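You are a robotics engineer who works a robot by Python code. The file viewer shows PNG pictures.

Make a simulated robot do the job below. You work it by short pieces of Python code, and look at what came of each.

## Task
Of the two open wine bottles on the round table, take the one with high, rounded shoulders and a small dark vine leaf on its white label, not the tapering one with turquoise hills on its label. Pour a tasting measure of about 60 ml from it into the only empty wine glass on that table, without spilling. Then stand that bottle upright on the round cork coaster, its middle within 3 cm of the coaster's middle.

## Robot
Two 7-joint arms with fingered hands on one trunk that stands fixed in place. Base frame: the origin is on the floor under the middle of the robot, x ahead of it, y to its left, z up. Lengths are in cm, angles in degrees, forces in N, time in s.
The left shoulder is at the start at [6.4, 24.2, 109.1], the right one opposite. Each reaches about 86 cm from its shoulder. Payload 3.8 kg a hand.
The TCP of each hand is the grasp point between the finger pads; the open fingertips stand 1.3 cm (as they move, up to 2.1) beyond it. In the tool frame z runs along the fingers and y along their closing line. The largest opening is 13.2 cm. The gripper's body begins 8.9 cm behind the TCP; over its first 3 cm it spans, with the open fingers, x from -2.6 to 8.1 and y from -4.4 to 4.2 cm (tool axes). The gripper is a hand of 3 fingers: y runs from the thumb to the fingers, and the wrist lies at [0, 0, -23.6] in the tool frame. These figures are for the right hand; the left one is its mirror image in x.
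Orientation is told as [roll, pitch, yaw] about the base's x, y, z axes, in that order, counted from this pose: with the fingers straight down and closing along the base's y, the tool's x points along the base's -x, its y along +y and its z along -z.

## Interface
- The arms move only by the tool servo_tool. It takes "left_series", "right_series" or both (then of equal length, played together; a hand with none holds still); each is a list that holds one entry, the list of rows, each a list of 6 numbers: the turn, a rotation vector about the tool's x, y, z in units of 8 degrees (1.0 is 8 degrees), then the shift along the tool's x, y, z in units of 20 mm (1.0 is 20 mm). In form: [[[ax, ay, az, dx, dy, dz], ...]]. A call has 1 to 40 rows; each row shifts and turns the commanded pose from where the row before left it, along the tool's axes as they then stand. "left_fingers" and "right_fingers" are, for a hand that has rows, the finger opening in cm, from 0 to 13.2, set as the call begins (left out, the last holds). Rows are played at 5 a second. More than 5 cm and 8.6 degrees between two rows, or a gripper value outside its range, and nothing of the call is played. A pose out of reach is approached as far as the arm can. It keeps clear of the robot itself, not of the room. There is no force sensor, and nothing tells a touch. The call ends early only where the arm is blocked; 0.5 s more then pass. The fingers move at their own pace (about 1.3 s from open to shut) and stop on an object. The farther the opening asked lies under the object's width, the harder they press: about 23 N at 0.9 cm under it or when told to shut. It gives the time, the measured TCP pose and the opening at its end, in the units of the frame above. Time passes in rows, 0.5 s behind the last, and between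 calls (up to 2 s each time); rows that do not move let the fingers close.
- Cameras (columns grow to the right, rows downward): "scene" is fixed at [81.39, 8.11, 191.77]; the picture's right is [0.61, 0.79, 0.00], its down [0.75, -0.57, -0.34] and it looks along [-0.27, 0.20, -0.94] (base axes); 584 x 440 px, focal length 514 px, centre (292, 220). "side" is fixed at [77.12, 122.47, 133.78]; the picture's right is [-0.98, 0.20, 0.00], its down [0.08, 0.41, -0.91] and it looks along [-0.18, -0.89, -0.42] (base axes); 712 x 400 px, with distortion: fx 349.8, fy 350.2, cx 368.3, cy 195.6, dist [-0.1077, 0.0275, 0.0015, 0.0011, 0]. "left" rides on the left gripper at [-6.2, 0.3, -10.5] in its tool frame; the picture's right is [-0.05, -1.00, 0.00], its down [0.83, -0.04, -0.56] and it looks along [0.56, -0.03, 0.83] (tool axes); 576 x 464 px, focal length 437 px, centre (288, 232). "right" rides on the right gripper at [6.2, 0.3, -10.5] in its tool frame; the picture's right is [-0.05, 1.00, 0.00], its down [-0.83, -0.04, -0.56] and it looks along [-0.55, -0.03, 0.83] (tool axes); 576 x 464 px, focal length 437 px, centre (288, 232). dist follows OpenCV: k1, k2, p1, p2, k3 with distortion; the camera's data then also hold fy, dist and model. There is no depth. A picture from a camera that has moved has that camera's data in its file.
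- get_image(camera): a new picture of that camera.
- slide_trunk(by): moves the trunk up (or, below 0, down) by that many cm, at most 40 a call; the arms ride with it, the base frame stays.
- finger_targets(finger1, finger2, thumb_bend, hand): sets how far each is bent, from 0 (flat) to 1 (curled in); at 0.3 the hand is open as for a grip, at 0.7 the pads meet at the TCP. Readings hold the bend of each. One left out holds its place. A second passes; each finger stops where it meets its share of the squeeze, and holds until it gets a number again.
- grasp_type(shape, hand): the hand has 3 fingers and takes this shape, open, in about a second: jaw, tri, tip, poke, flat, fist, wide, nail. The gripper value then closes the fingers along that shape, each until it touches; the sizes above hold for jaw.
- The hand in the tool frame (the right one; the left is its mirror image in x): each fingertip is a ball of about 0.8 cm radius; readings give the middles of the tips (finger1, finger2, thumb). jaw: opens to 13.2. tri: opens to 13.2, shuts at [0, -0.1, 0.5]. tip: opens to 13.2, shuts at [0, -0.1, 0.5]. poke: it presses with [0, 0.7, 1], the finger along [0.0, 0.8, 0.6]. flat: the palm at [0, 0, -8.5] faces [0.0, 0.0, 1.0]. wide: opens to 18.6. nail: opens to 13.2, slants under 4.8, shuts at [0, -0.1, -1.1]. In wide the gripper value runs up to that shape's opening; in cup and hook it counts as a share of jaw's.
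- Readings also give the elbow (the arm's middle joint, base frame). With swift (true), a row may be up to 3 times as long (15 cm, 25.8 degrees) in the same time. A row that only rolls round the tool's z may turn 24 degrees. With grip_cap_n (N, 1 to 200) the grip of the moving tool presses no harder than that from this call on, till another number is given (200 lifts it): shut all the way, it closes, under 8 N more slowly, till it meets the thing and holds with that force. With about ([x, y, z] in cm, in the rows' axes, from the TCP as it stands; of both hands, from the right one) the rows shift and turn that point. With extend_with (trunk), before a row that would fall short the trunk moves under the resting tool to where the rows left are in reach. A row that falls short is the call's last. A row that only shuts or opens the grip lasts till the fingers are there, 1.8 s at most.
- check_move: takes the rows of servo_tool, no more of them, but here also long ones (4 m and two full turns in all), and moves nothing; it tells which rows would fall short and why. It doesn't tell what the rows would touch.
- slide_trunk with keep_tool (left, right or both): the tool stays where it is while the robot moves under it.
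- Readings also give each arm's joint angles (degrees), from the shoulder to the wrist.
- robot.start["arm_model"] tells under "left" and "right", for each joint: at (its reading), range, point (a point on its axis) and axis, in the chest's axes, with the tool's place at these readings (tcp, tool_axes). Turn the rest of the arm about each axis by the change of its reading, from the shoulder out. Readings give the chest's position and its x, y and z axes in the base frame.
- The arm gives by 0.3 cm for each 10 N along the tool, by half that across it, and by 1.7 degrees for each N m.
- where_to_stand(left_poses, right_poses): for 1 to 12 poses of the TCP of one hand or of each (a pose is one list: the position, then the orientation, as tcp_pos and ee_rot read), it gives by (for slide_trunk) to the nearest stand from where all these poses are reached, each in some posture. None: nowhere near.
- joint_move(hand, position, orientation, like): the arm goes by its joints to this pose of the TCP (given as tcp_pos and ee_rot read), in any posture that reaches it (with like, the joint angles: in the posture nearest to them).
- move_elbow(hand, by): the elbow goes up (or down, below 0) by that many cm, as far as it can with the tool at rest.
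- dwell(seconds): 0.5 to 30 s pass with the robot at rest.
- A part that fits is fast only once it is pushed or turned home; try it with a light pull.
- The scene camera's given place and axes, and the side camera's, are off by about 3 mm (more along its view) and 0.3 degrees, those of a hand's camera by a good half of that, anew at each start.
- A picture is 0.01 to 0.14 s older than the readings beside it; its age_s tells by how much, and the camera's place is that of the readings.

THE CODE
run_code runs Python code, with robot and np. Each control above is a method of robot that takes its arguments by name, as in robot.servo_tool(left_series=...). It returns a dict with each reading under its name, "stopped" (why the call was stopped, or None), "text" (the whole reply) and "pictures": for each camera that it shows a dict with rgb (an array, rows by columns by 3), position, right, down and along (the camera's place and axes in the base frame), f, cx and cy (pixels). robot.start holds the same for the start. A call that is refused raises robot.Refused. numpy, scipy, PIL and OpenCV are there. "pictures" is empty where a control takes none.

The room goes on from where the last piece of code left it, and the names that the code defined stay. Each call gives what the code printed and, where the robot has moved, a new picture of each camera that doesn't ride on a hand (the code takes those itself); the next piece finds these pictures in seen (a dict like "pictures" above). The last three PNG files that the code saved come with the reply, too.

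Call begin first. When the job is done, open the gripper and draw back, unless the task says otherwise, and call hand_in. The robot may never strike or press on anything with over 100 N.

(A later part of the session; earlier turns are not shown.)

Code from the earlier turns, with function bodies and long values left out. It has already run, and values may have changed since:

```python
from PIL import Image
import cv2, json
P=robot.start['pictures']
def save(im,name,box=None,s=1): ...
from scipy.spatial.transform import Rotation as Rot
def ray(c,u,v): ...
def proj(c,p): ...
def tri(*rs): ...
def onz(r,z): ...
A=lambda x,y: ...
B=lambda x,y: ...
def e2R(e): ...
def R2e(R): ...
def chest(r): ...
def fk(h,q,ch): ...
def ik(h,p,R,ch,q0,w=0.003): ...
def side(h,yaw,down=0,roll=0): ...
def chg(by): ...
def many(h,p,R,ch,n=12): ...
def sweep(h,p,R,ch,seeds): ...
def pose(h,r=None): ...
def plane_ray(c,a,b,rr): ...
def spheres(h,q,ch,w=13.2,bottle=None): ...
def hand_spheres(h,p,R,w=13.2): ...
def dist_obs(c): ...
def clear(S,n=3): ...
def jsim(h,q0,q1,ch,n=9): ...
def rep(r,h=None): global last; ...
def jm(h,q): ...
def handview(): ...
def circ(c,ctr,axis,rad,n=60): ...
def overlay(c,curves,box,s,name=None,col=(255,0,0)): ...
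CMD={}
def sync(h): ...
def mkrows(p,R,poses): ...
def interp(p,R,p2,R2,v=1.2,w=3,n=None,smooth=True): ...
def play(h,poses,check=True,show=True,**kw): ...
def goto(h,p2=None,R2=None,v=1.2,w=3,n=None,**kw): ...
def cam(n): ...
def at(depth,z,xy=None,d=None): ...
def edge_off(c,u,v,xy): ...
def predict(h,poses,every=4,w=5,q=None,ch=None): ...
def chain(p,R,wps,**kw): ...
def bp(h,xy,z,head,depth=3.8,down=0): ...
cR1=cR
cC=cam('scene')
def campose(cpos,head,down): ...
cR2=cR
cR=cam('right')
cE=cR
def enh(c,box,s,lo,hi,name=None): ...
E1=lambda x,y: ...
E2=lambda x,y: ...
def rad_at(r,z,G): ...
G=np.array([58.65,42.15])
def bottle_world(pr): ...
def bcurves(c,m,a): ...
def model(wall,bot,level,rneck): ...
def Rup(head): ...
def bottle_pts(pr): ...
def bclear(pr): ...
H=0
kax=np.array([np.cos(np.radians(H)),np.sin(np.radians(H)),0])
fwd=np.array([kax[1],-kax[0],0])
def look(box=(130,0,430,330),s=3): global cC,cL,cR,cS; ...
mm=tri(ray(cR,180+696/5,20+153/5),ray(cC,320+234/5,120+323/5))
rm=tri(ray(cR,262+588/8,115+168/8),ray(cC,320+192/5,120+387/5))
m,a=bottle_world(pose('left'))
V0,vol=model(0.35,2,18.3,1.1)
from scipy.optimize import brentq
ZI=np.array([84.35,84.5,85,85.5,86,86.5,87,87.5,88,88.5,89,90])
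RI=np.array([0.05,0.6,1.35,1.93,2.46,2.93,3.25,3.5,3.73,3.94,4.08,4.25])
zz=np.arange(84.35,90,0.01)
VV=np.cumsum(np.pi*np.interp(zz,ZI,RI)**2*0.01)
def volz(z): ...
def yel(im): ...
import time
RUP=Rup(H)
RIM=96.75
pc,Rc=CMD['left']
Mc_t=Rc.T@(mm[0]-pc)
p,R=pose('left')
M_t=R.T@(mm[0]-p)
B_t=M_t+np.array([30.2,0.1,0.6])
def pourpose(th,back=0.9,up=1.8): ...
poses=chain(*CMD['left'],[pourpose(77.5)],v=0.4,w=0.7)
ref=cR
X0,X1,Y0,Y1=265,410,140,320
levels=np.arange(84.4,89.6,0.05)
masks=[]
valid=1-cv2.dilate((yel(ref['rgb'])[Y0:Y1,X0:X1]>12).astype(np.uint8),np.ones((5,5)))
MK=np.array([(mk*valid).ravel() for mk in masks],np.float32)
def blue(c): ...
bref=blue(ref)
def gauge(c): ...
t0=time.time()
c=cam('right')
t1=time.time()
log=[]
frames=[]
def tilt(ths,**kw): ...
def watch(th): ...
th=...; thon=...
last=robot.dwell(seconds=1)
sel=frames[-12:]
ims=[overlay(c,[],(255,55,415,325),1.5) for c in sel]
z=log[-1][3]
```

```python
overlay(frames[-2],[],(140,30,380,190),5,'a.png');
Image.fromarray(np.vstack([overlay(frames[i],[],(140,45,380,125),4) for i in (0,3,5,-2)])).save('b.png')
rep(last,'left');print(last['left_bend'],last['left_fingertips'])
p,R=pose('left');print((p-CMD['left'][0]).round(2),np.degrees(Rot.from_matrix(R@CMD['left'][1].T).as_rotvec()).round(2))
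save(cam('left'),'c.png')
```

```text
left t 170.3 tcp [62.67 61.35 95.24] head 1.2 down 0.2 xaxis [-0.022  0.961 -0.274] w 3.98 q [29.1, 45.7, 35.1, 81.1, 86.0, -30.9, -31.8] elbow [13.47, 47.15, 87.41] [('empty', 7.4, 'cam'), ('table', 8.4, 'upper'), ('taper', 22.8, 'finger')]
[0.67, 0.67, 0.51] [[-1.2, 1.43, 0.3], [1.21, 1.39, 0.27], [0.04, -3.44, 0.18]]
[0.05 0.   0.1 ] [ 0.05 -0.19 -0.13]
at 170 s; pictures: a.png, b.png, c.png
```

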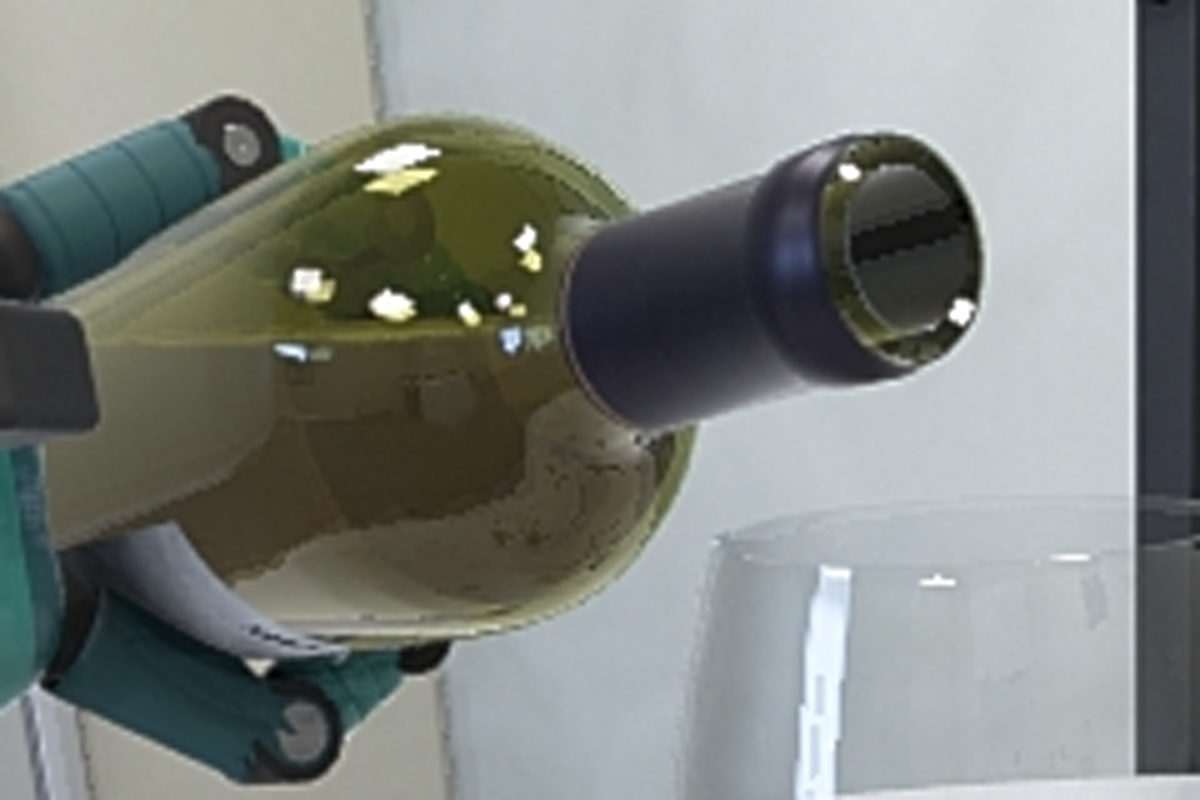

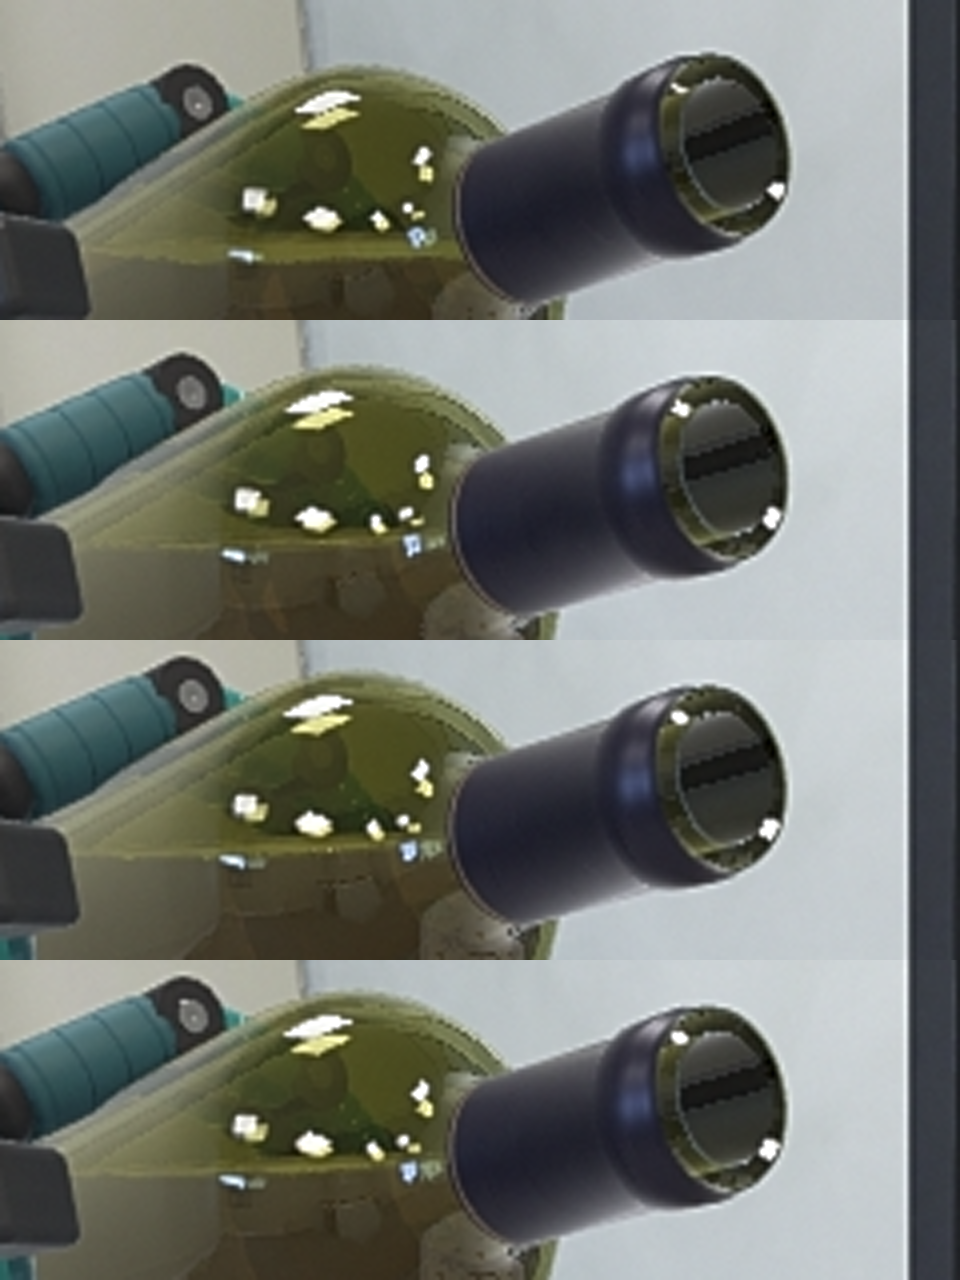

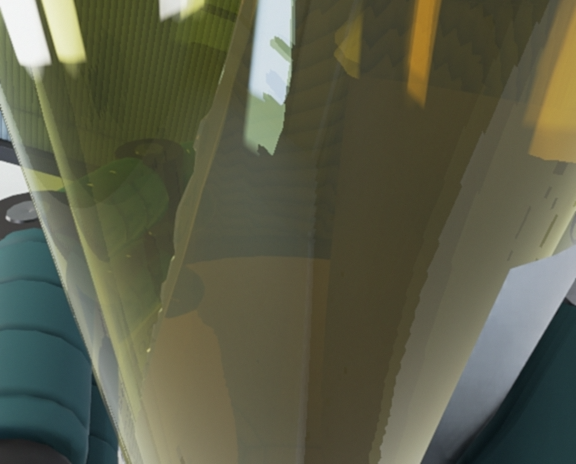

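```python
def on_plane_x(c,u,v,x):
    o,d=ray(c,u,v);return (o+d*(x-o[0])/d[0]).round(2)
c=frames[-2]
print('mouth centre',on_plane_x(c,140+902/5,30+250/5,58.7),'outer bottom',on_plane_x(c,140+912/5,30+369/5,58.7),'top',on_plane_x(c,140+885/5,30+133/5,58.7))
print('surface',on_plane_x(c,140+330/5,30+342/5,55.3),on_plane_x(c,140+540/5,30+332/5,57.3),on_plane_x(c,140+150/5,30+342/5,55.2))
print('neck base',on_plane_x(c,140+632/5,30+320/5,58.8))
print(c['position'])
```

```text
mouth centre [ 58.7   43.42 100.13] outer bottom [58.7  43.31 98.7 ] top [ 58.7   43.66 101.52]
surface [55.3  51.69 99.31] [57.3 49.3 99.3] [55.2  57.08 99.36]
neck base [58.8  49.07 99.37]
[ 38.03  22.98 100.23]
at 170 s; pictures: none, as the robot has not moved
```

```python
log=[];frames=[]
def tilt(ths,**kw):
    return play('left',[pourpose(t,0.4,1.8) for t in ths],check=False,show=False)
th=82.3;THMAX=86
try:
    tilt([76,77.5,79,80.2,81.2,81.9,82.3]);t,V,st=watch(th);tstart=None;t00=t;hist=[(t,V)]
    for i in range(40):
        flowing=st>0.06 or V>1
        if flowing and tstart is None: tstart=t;thon=th
        rate=(hist[-1][1]-hist[-2][1])/max(hist[-1][0]-hist[-2][0],0.2) if len(hist)>1 else 0
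        if V+max(rate,0)*1.0>=42 or (tstart is not None and t-tstart>5) or t-t00>12: break
        if th<THMAX and (tstart is None or (th<thon+1.1 and rate<8)):
            th=min(th+0.6,THMAX);tilt([th])
        else:
            last=robot.dwell(seconds=0.5)
        t,V,st=watch(th);hist.append((t,V))
finally:
    tilt([th-2.5,th-5,78,77.5])
last=robot.dwell(seconds=1);watch(77.5)
def showlog():
    for l in log: print(l)
    sel=frames[-12:]
    ims=[overlay(c,[],(255,55,415,325),1.5) for c in sel]
    while len(ims)%6: ims.append(ims[0]*0)
    Image.fromarray(np.vstack([np.hstack(ims[i:i+6]) for i in range(0,len(ims),6)])).save('a.png')
    z=log[-1][3]
    overlay(frames[-1],[circ(ref,[*G,z],[0,0,1],np.interp(z,ZI,RI))],(262,200,412,330),8,'b.png')
showlog()
```

```text
(172.0, 82.3, 0.0, 84.4, 0.021)
(173.1, 82.89999999999999, 0.0, 84.4, 0.022)
(174.0, 83.49999999999999, 0.3, 84.65, 0.023)
(175.0, 84.09999999999998, 1.4, 84.95, 0.057)
(176.0, 84.69999999999997, 7.2, 85.6, 0.133)
(177.0, 85.29999999999997, 20.0, 86.3, 0.204)
(177.9, 85.29999999999997, 25.1, 86.5, 0.128)
(178.9, 85.29999999999997, 36.9, 86.9, 0.183)
(181.6, 77.5, 41.8, 87.05, 0.009)
at 182 s; pictures: scene, side, a.png, b.png
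```

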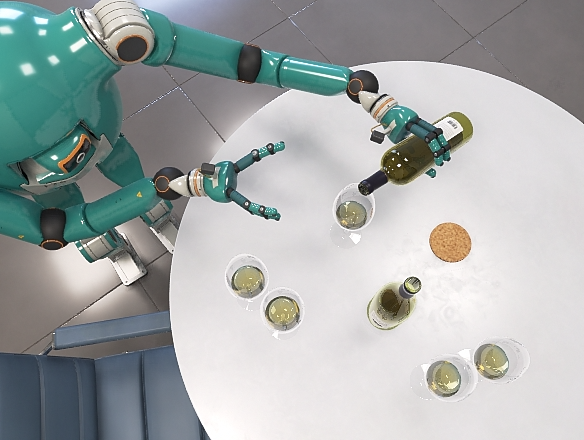

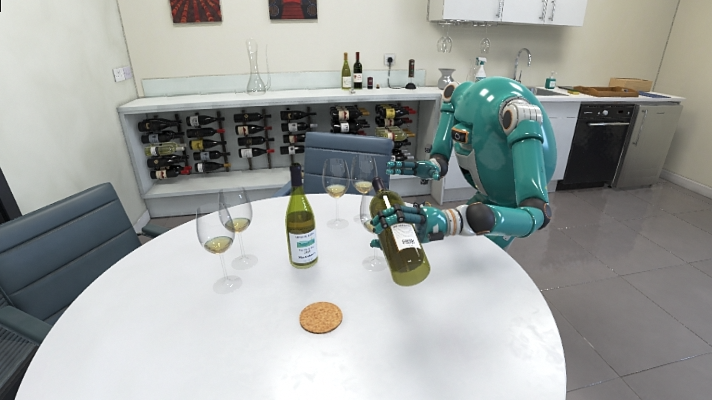

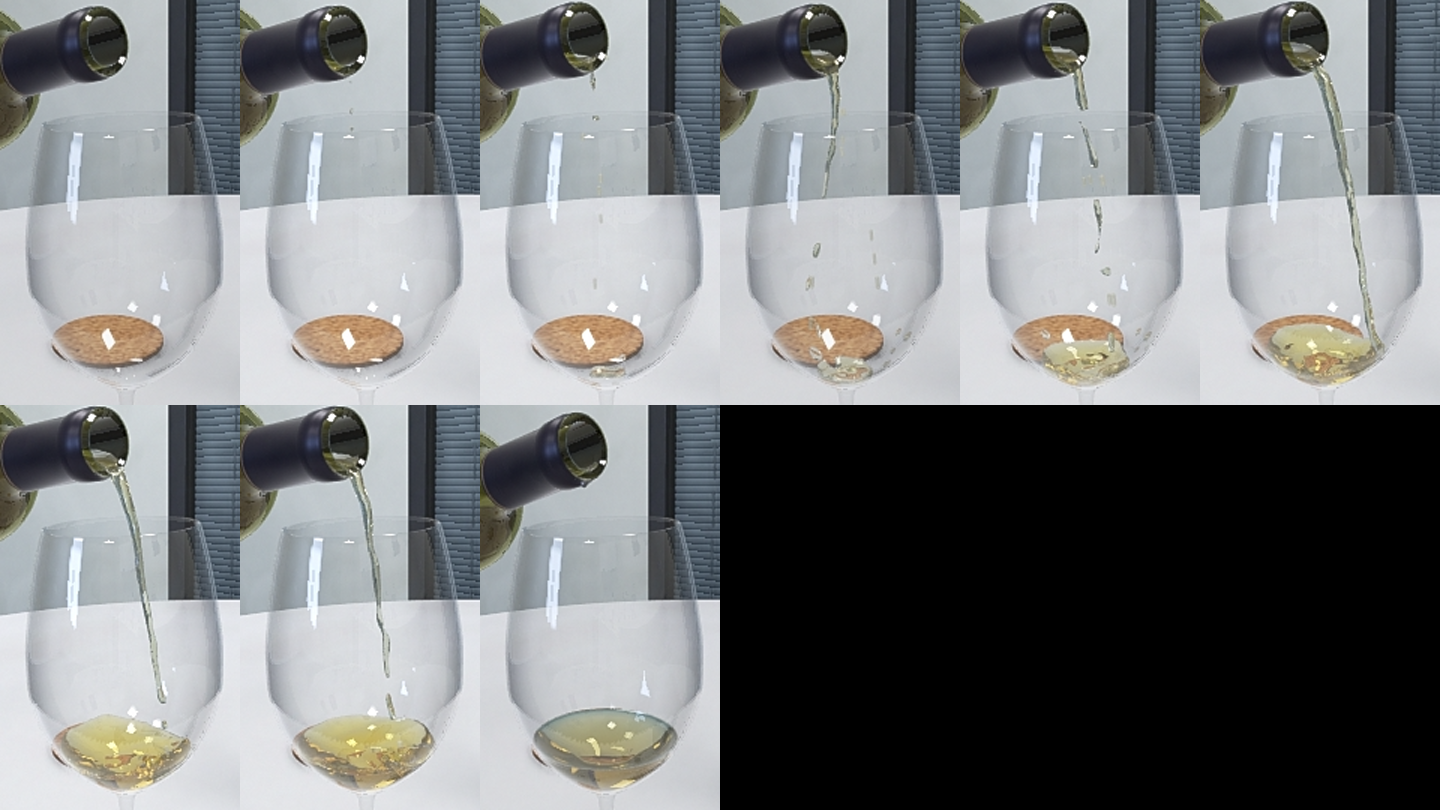

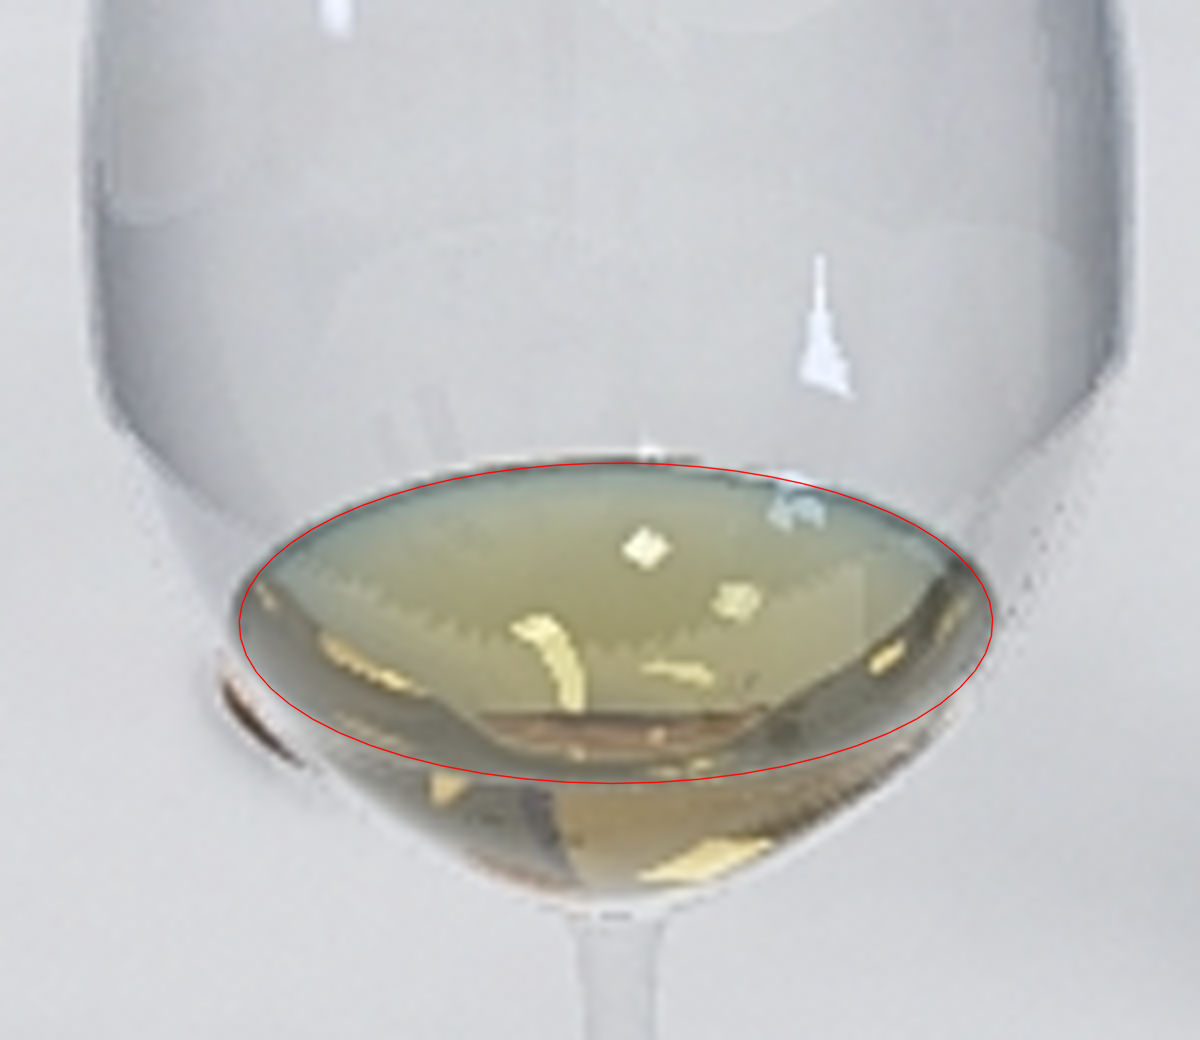

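```python
cW=frames[-1];W=lambda x,y:ray(cW,262+x/8,200+y/8)
Lw=[W(*p) for p in [(233,620),(248,675),(285,730),(330,772),(400,822),(480,868),(560,897),(615,903)]]
Rw=[W(*p) for p in [(998,615),(977,678),(930,740),(860,800),(780,850),(690,893),(615,903)]]
for z in np.arange(84.2,87.3,0.25):
    print(round(z,2),round(min(rad_at(r,z,G) for r in Lw),2),round(min(rad_at(r,z,G) for r in Rw),2),round(float(np.interp(z,ZI,RI)),2))
def hor(r,G):
    o,d=r;t=((G-o[:2])@d[:2])/(d[:2]@d[:2]);return (o+t*d).round(2)
print('tip',hor(W(615,903),G),'left',hor(W(233,622),G),'right',hor(W(998,615),G))
# other glasses: surface radius
def srad(c,a,b,z): return np.linalg.norm(onz(ray(c,*a),z)-onz(ray(c,*b),z))/2
print('g3',srad(P['scene'],(200+196/3,160+452/3),(200+299/3,160+452/3),87.4),'g4',srad(P['scene'],(200+95/3,160+360/3),(200+193/3,160+360/3),87.4))
overlay(seen['scene'],[circ(seen['scene'],[58.5,41.85,87.2],[0,0,1],3.33),circ(seen['scene'],[66.4,17.25,87.4],[0,0,1],3.5),circ(seen['scene'],[56.75,15.45,87.4],[0,0,1],3.5)],(215,170,395,345),6,'a.png');
overlay(cW,[],(270,50,400,170),8,'b.png');
```

```text
84.2 0.17 0.17 0.05
84.45 0.61 0.61 0.42
84.7 1.04 1.04 0.9
84.95 1.46 1.45 1.28
85.2 1.76 1.74 1.58
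85.45 2.1 2.01 1.87
85.7 2.32 2.33 2.14
85.95 2.61 2.55 2.41
86.2 2.82 2.82 2.65
86.45 3.04 2.98 2.88
86.7 3.22 3.18 3.06
86.95 3.3 3.28 3.22
87.2 3.33 3.33 3.35
tip [58.64 42.16 84.1 ] left [56.11 44.3  87.12] right [60.61 39.47 87.14]
g3 3.4851291224286096 g4 3.3781244796484335
at 182 s; pictures: a.png, b.png
```

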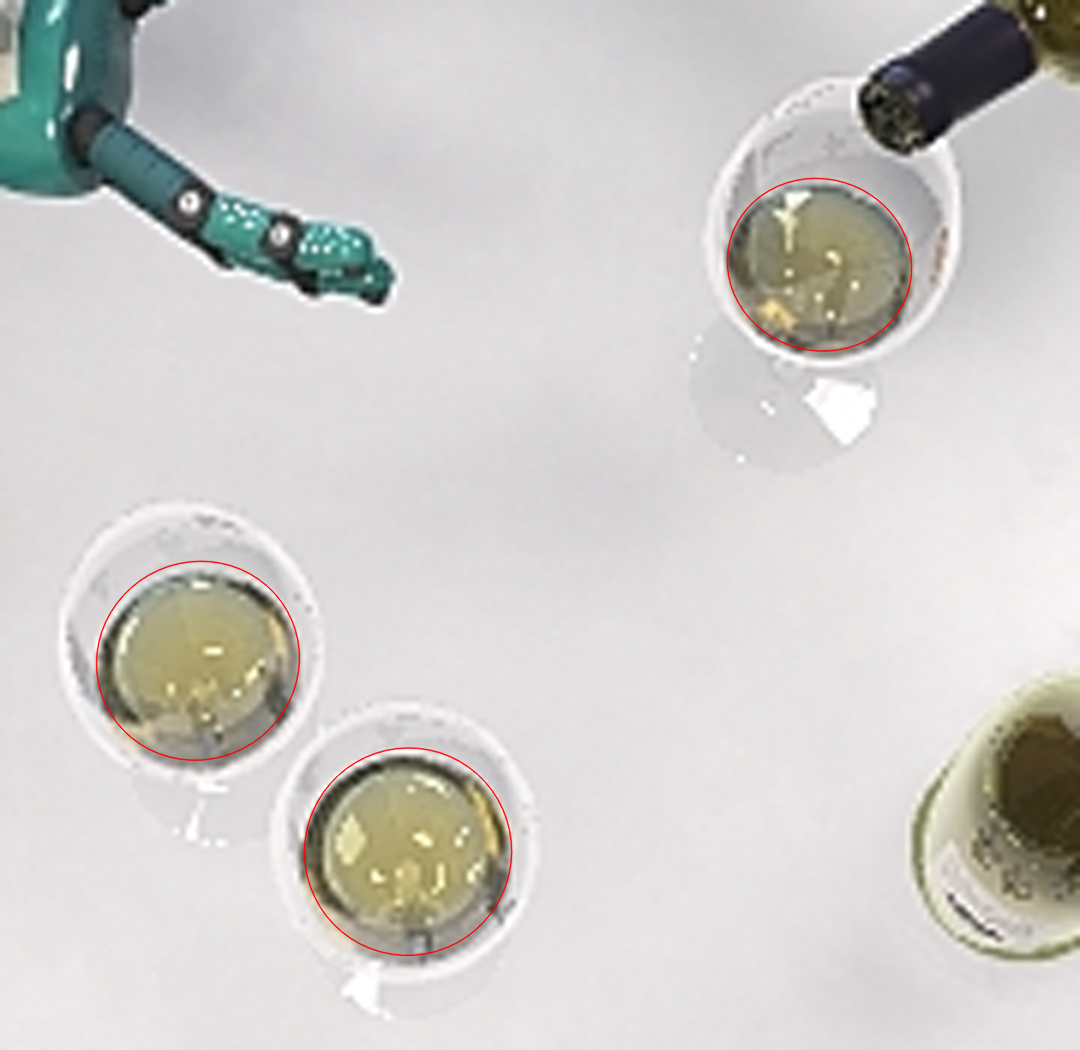

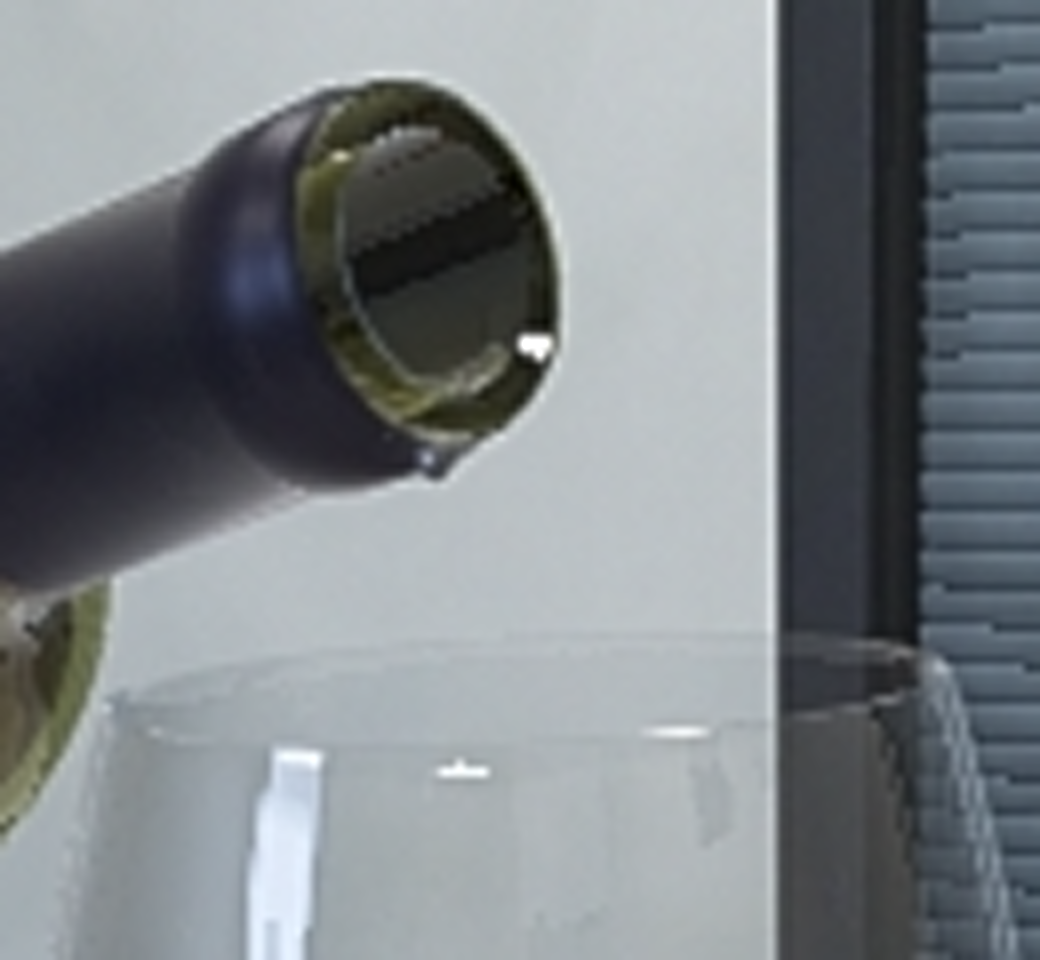

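```python
ZI=np.array([84.15,84.45,84.7,84.95,85.2,85.45,85.7,85.95,86.2,86.45,86.7,87.1,87.5,88,88.5,89,90]);RI=np.array([0.02,0.55,0.98,1.38,1.69,1.98,2.25,2.5,2.74,2.94,3.11,3.32,3.53,3.76,3.96,4.1,4.27])
zz=np.arange(84.15,90,0.01);VV=np.cumsum(np.pi*np.interp(zz,ZI,RI)**2*0.01)
levels=np.arange(86.5,89,0.025);masks=[]
for z in levels:
    uv=np.vstack([circ(ref,[*G,z1],[0,0,1],np.interp(z1,ZI,RI)) for z1 in np.linspace(84.15,z,12)])-[X0+.5,Y0+.5]
    mk=np.zeros((Y1-Y0,X1-X0),np.uint8);cv2.fillConvexPoly(mk,np.round(cv2.convexHull(uv.astype(np.float32))*16).astype(np.int32),1,cv2.LINE_8,4);masks.append(mk)
MK=np.array([(mk*valid).ravel() for mk in masks],np.float32)
Vs=gauge(cW)[0];print('now',gauge(cW),volz(87.1))
Vs0=Vs;target=Vs+(60-volz(87.1))
log=[];frames=[];th=85.4
try:
    tilt([79,80.8,82.4,83.7,84.6,85.1,85.4]);t,V,st=watch(th);t00=t;tl=t;Vl=V
    for i in range(40):
        if V>=target-3.5 or t-t00>9: break
        if t-tl>1.6:
            slow=(V-Vl)/(t-tl)<2.5;tl=t;Vl=V
            if slow and th<86.4: th+=0.35;tilt([th])
        tp_=t;t,V,st=watch(th)
        if t-tp_<0.1: last=robot.dwell(seconds=0.5)
finally:
    tilt([th-2.5,th-5,78.5,78])
last=robot.dwell(seconds=2);watch(78)
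showlog()
```

```text
now (44.50120963607383, np.float64(87.05000000000013), 0.008850532583892345) 46.22167856436875
(183.3, 85.4, 50.6, 87.23, 0.238)
(183.3, 85.4, 52.5, 87.28, 0.122)
(184.5, 85.4, 58.1, 87.43, 0.21)
(188.2, 78, 58.1, 87.43, 0.024)
at 189 s; pictures: scene, side, a.png, b.png
```

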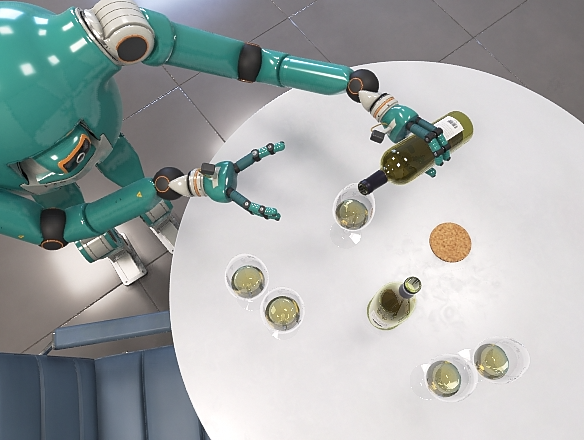

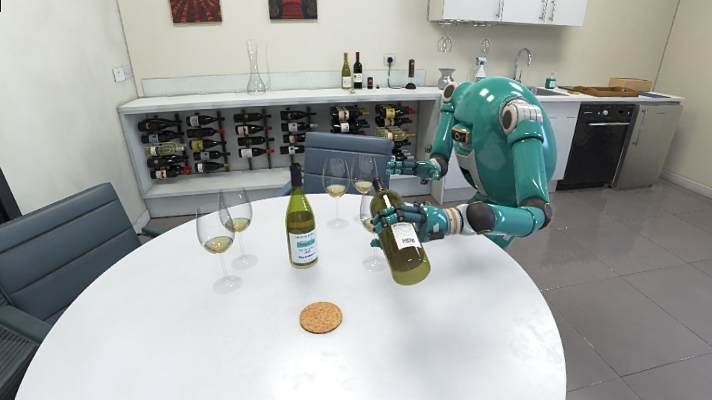

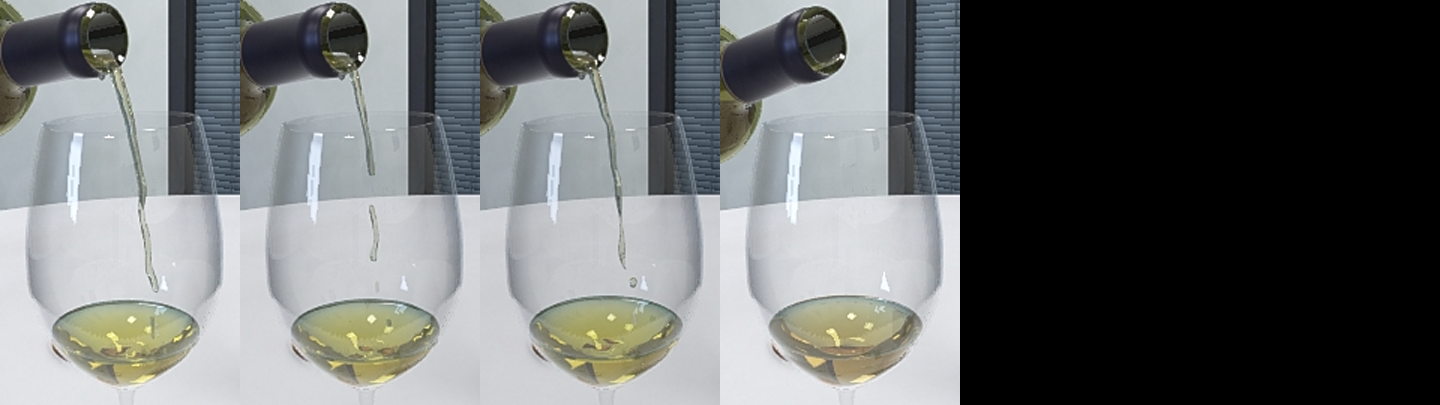

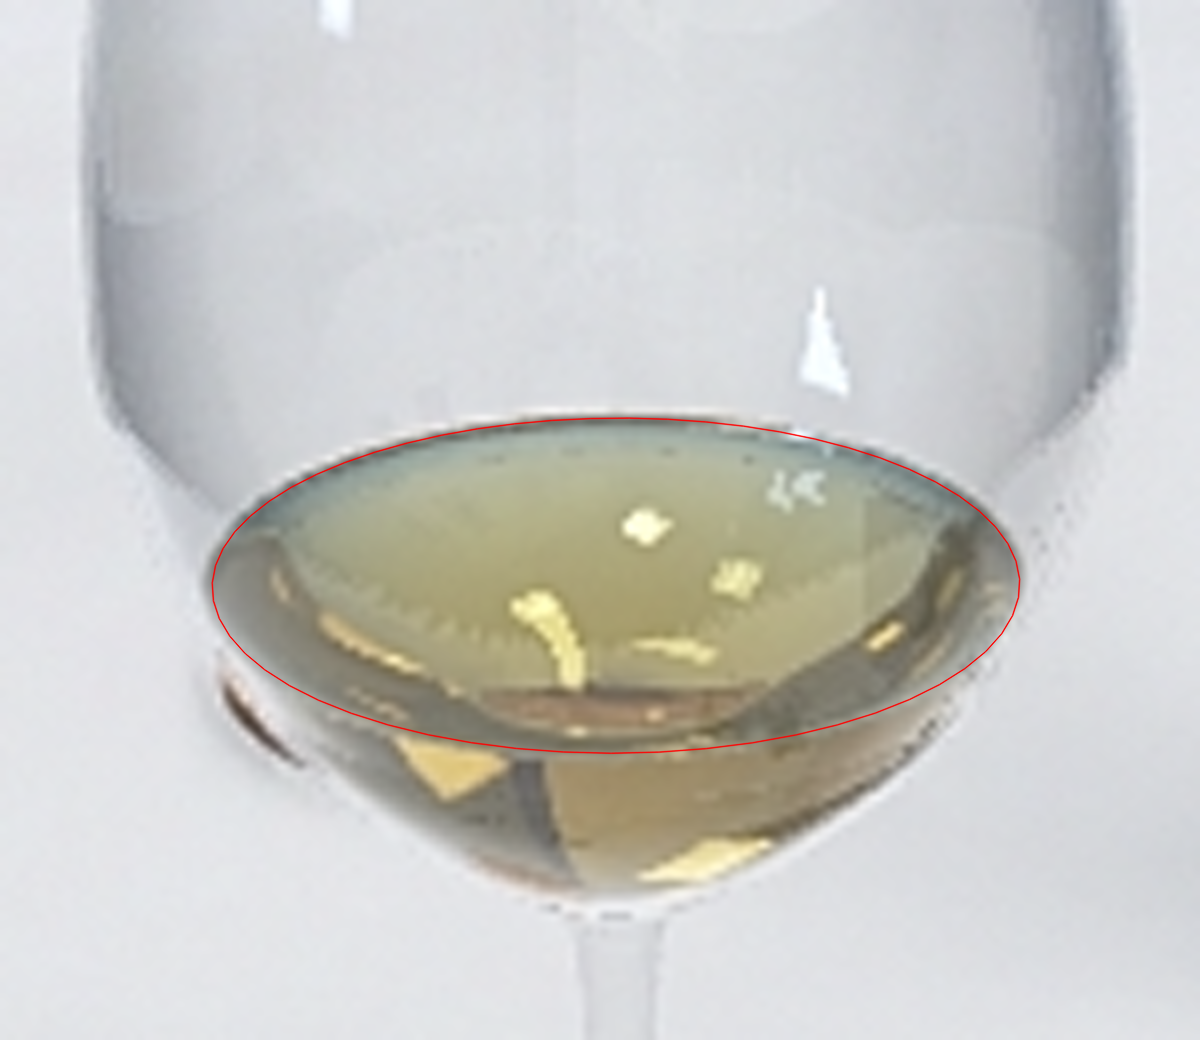

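```python
cFull=frames[-1]
wps=[pourpose(68,0.6,3.2),pourpose(55,2,6.5),pourpose(30,8,13.5)]
Ru=Rup(0)
pu=np.array([59,63,95.])-Ru@(0.6*B_t+0.4*M_t)
poses=chain(*CMD['left'],wps+[(pu,Ru)],v=1.2,w=3.0)
print([bclear(p)[0] for p in poses]);predict('left',poses,every=6)
assert min(bclear(p)[0] for p in poses)>0.7
play('left',poses)
print(last['left_bend'],last['left_fingertips'])
cR=cam('right');cC=cam('scene');cS=cam('side');cL=cam('left')
m,a=bottle_world(pose('left'))
overlay(cR,bcurves(cR,m,a),(0,0,576,464),2,'a.png')
i1=overlay(cC,bcurves(cC,m,a),(350,70,490,270),4);i2=overlay(cS,bcurves(cS,m,a),(290,140,470,340),4)
Image.fromarray(np.hstack([i1,i2])).save('b.png')
```

```text
[0.88, 1.12, 1.34, 1.5, 1.91, 2.51, 3.15, 3.72, 3.96, 4.21, 4.55, 4.97, 5.49, 6.05, 6.6, 7.11, 7.57, 7.89, 8.3, 8.87, 9.57, 10.33, 11.08, 11.66, 12.01, 12.26, 12.43, 12.53]
   [63. 61. 94.] q [ 29.  44.  35.  82.  85. -31. -20.] e 0.0 elbow [13. 46. 87.] [('empty', 7.3, 'cam'), ('table', 7.8, 'upper'), ('taper', 21.7, 'finger')]
   [63. 60. 94.] q [ 29.  43.  36.  82.  84. -32.  -4.] e 0.0 elbow [14. 46. 87.] [('table', 7.6, 'upper'), ('empty', 8.2, 'cam'), ('taper', 21.1, 'finger')]
   [63. 61. 95.] q [ 30.  44.  37.  82.  83. -33.  14.] e 0.0 elbow [14. 46. 87.] [('table', 7.7, 'upper'), ('empty', 8.8, 'finger'), ('taper', 20.8, 'finger')]
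   [63. 62. 95.] q [ 32.  45.  39.  77.  87. -36.  26.] e 0.0 elbow [15. 46. 87.] [('table', 8.0, 'upper'), ('empty', 10.0, 'finger'), ('taper', 21.7, 'finger')]
   [63. 64. 94.] q [ 34.  45.  39.  73.  89. -38.  33.] e 0.0 elbow [16. 47. 88.] [('table', 8.3, 'upper'), ('empty', 11.0, 'finger'), ('taper', 22.3, 'finger')]
left t 195.0 tcp [63.48 63.49 94.53] head -0.3 down 1.3 xaxis [-0.022 -0.006 -1.   ] w 3.94 q [34.5, 45.3, 39.6, 72.9, 88.5, -38.6, 34.0] elbow [16.17, 46.67, 87.76] [('table', 8.2, 'upper'), ('empty', 11.0, 'finger'), ('taper', 22.8, 'finger')]
   meas-cmd [ 0.21 -0.01  0.05] [-0.14  0.12 -0.3 ]
[0.67, 0.67, 0.52] [[-1.2, 1.43, 0.3], [1.21, 1.39, 0.27], [-0.04, -3.45, 0.25]]
at 195 s; pictures: scene, side, a.png, b.png
```

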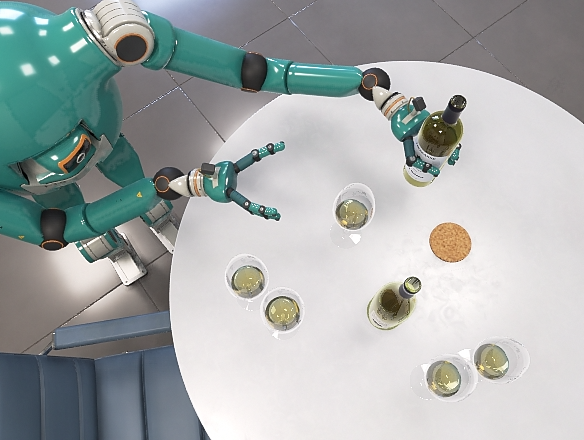

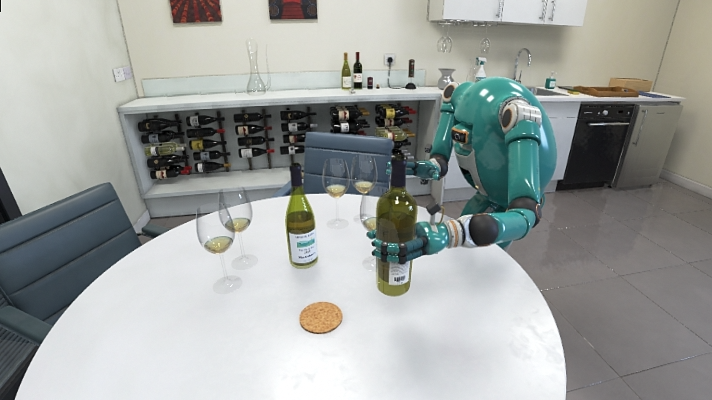

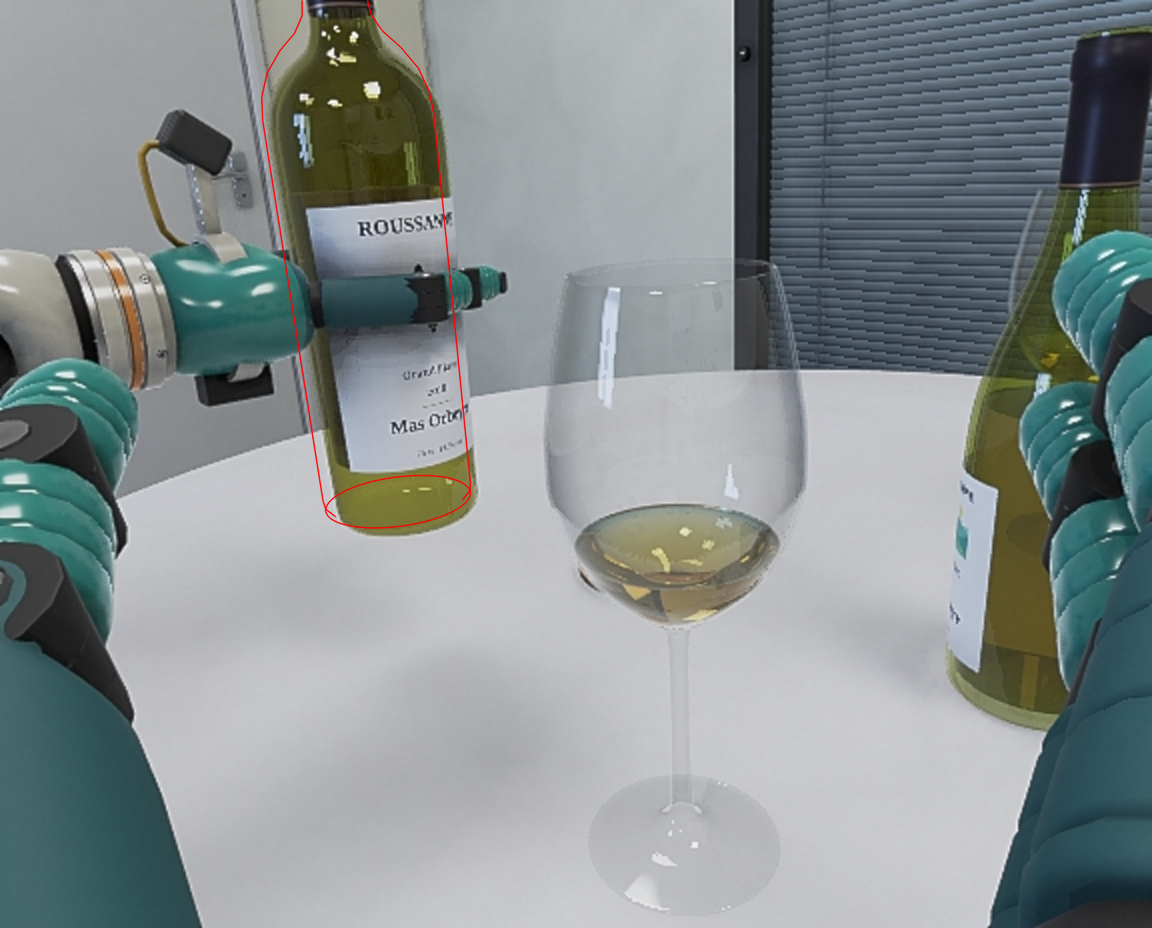

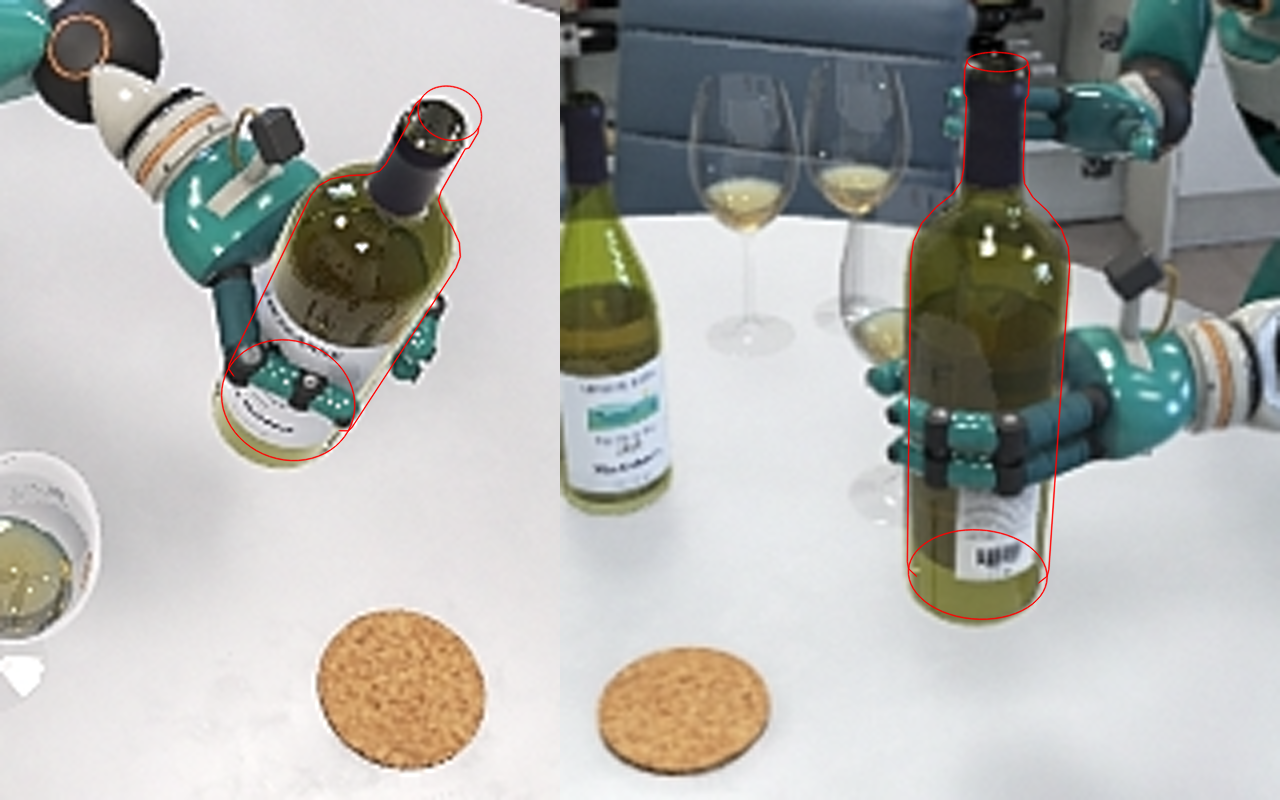

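```python
M_t=np.array([-18.0,-1.0,-4.5]);B_t=np.array([12.3,-0.7,-3.8])
print('coaster',onz(ray(cE,654/2,561/2),74.3),onz(ray(cR1,708/2,445/2),74.3),onz(A(751,246),74.3),onz(B(705,985),74.3))
C=np.array([76.0,60.7])
def place(zb,head=8,xy=None):
    R=Rup(head);xy=C if xy is None else xy
    return np.array([*xy,zb])-R@B_t,R
pr=chain(*CMD['right'],[(np.array([43,31,110.]),side('right',58,-8)),(np.array([42,31,119.]),side('right',62,0))],v=2)
predict('right',pr,every=3,w=13.2)
pl=chain(*CMD['left'],[place(88)],v=1.5)
q=predict('left',pl,every=4)
predict('left',[place(79),place(74.3)],every=1,q=q,ch=chg(-9));
```

```text
coaster [76.47 60.83 74.3 ] [76.6  61.26 74.3 ] [75.56 60.22 74.3 ] [75.86 60.72 74.3 ]
   [ 45.  32. 102.] q [ 64.  -5. -53.  97. -35. -34. 145.] e 0.01 elbow [ 26. -14.  85.] [('g4', 8.0, 'finger'), ('empty', 11.7, 'finger'), ('g3', 13.8, 'finger')]
   [ 43.  31. 109.] q [ 77.   0. -52. 105. -14. -45. 140.] e 0.0 elbow [ 31. -14.  90.] [('g4', 12.7, 'finger'), ('empty', 15.6, 'finger'), ('chair', 16.6, 'upper')]
   [ 43.  31. 113.] q [ 86.   2. -48. 108.  -0. -52. 137.] e 0.0 elbow [ 35. -14.  95.] [('g4', 16.9, 'finger'), ('chair', 18.1, 'upper'), ('empty', 19.1, 'finger')]
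   [ 42.  31. 119.] q [ 97.   4. -42. 107.  15. -60. 134.] e 0.0 elbow [ 37. -13. 101.] [('chair', 21.4, 'upper'), ('g4', 21.9, 'fore'), ('empty', 23.8, 'finger')]
   [68. 63. 96.] q [ 43.  47.  34.  67.  82. -34.  37.] e 0.0 elbow [20. 46. 90.] [('table', 10.0, 'upper'), ('empty', 10.7, 'finger'), ('taper', 19.6, 'finger')]
   [75. 63. 99.] q [ 57.  48.  28.  53.  77. -29.  37.] e 0.0 elbow [26. 45. 94.] [('empty', 10.3, 'hand'), ('table', 13.9, 'upper'), ('taper', 15.9, 'finger')]
   [ 80.  62. 100.] q [ 72.  48.  26.  36.  78. -26.  27.] e 0.01 elbow [31. 43. 98.] [('empty', 6.5, 'fore'), ('taper', 14.5, 'finger'), ('g2', 18.0, 'finger')]
   [80. 62. 91.] q [ 72.  51.  26.  46.  72. -27.  39.] e 0.02 elbow [31. 44. 87.] [('empty', 6.4, 'fore'), ('table', 7.2, 'upper'), ('taper', 14.5, 'finger')]
   [80. 62. 87.] q [ 72.  47.  31.  41.  81. -26.  23.] e 0.03 elbow [32. 42. 86.] [('table', 6.0, 'upper'), ('empty', 6.0, 'fore'), ('taper', 14.5, 'finger')]
at 195 s; pictures: none, as the robot has not moved
```

```python
play('right',pr)
play('left',pl)
rep(robot.move_elbow(hand='left',by=3),'left')
rep(robot.slide_trunk(by=-5))
cR=cam('right');save(cR,'a.png',None,2)
```

```text
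right t 198.5 tcp [ 41.99  31.1  119.19] head 62.2 down 0.2 xaxis [0.007 0.001 1.   ] w 13.13 q [96.9, 3.5, -41.6, 107.0, 15.6, -60.1, 133.0] elbow [36.82, -12.57, 100.93] [('chair', 21.6, 'upper'), ('g4', 21.9, 'fore'), ('empty', 23.9, 'finger')]
   meas-cmd [-0.01  0.1   0.19] [-0.04  0.4   0.2 ]
left t 201.5 tcp [ 79.92  62.02 100.47] head 8.1 down 1.1 xaxis [-0.018 -0.014 -1.   ] w 3.93 q [71.2, 48.3, 25.8, 36.3, 78.2, -25.8, 26.7] elbow [31.3, 42.61, 98.75] [('empty', 6.6, 'fore'), ('taper', 14.5, 'finger'), ('g2', 18.4, 'finger')]
   meas-cmd [-0.01 -0.06  0.27] [-0.05 -0.2   0.1 ]
left t 203.4 tcp [ 79.94  61.99 100.32] head 8.0 down 1.1 xaxis [-0.018 -0.014 -1.   ] w 3.93 q [69.4, 59.8, -11.2, 36.2, 122.2, -13.4, 20.0] elbow [29.22, 46.22, 100.99] [('empty', 7.8, 'fore'), ('taper', 14.5, 'finger'), ('g2', 18.5, 'finger')]
left t 204.6 tcp [79.9  61.96 95.43] head 8.2 down 1.4 xaxis [-0.023 -0.013 -1.   ] w 3.94 q [69.4, 54.5, 14.5, 44.1, 81.4, -21.6, 40.5] elbow [30.22, 45.17, 92.25] [('empty', 6.8, 'fore'), ('table', 12.6, 'upper'), ('taper', 14.4, 'finger')]
right t 204.6 tcp [ 41.95  31.12 114.19] head 61.9 down 0.1 xaxis [ 0.005 -0.001  1.   ] w 13.13 q [84.0, -23.6, -23.6, 107.6, 7.1, -69.4, 96.6] elbow [26.51, -2.82, 87.62] [('table', 13.3, 'upper'), ('g4', 18.1, 'finger'), ('empty', 19.8, 'finger')]
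at 205 s; pictures: scene, side, a.png
```

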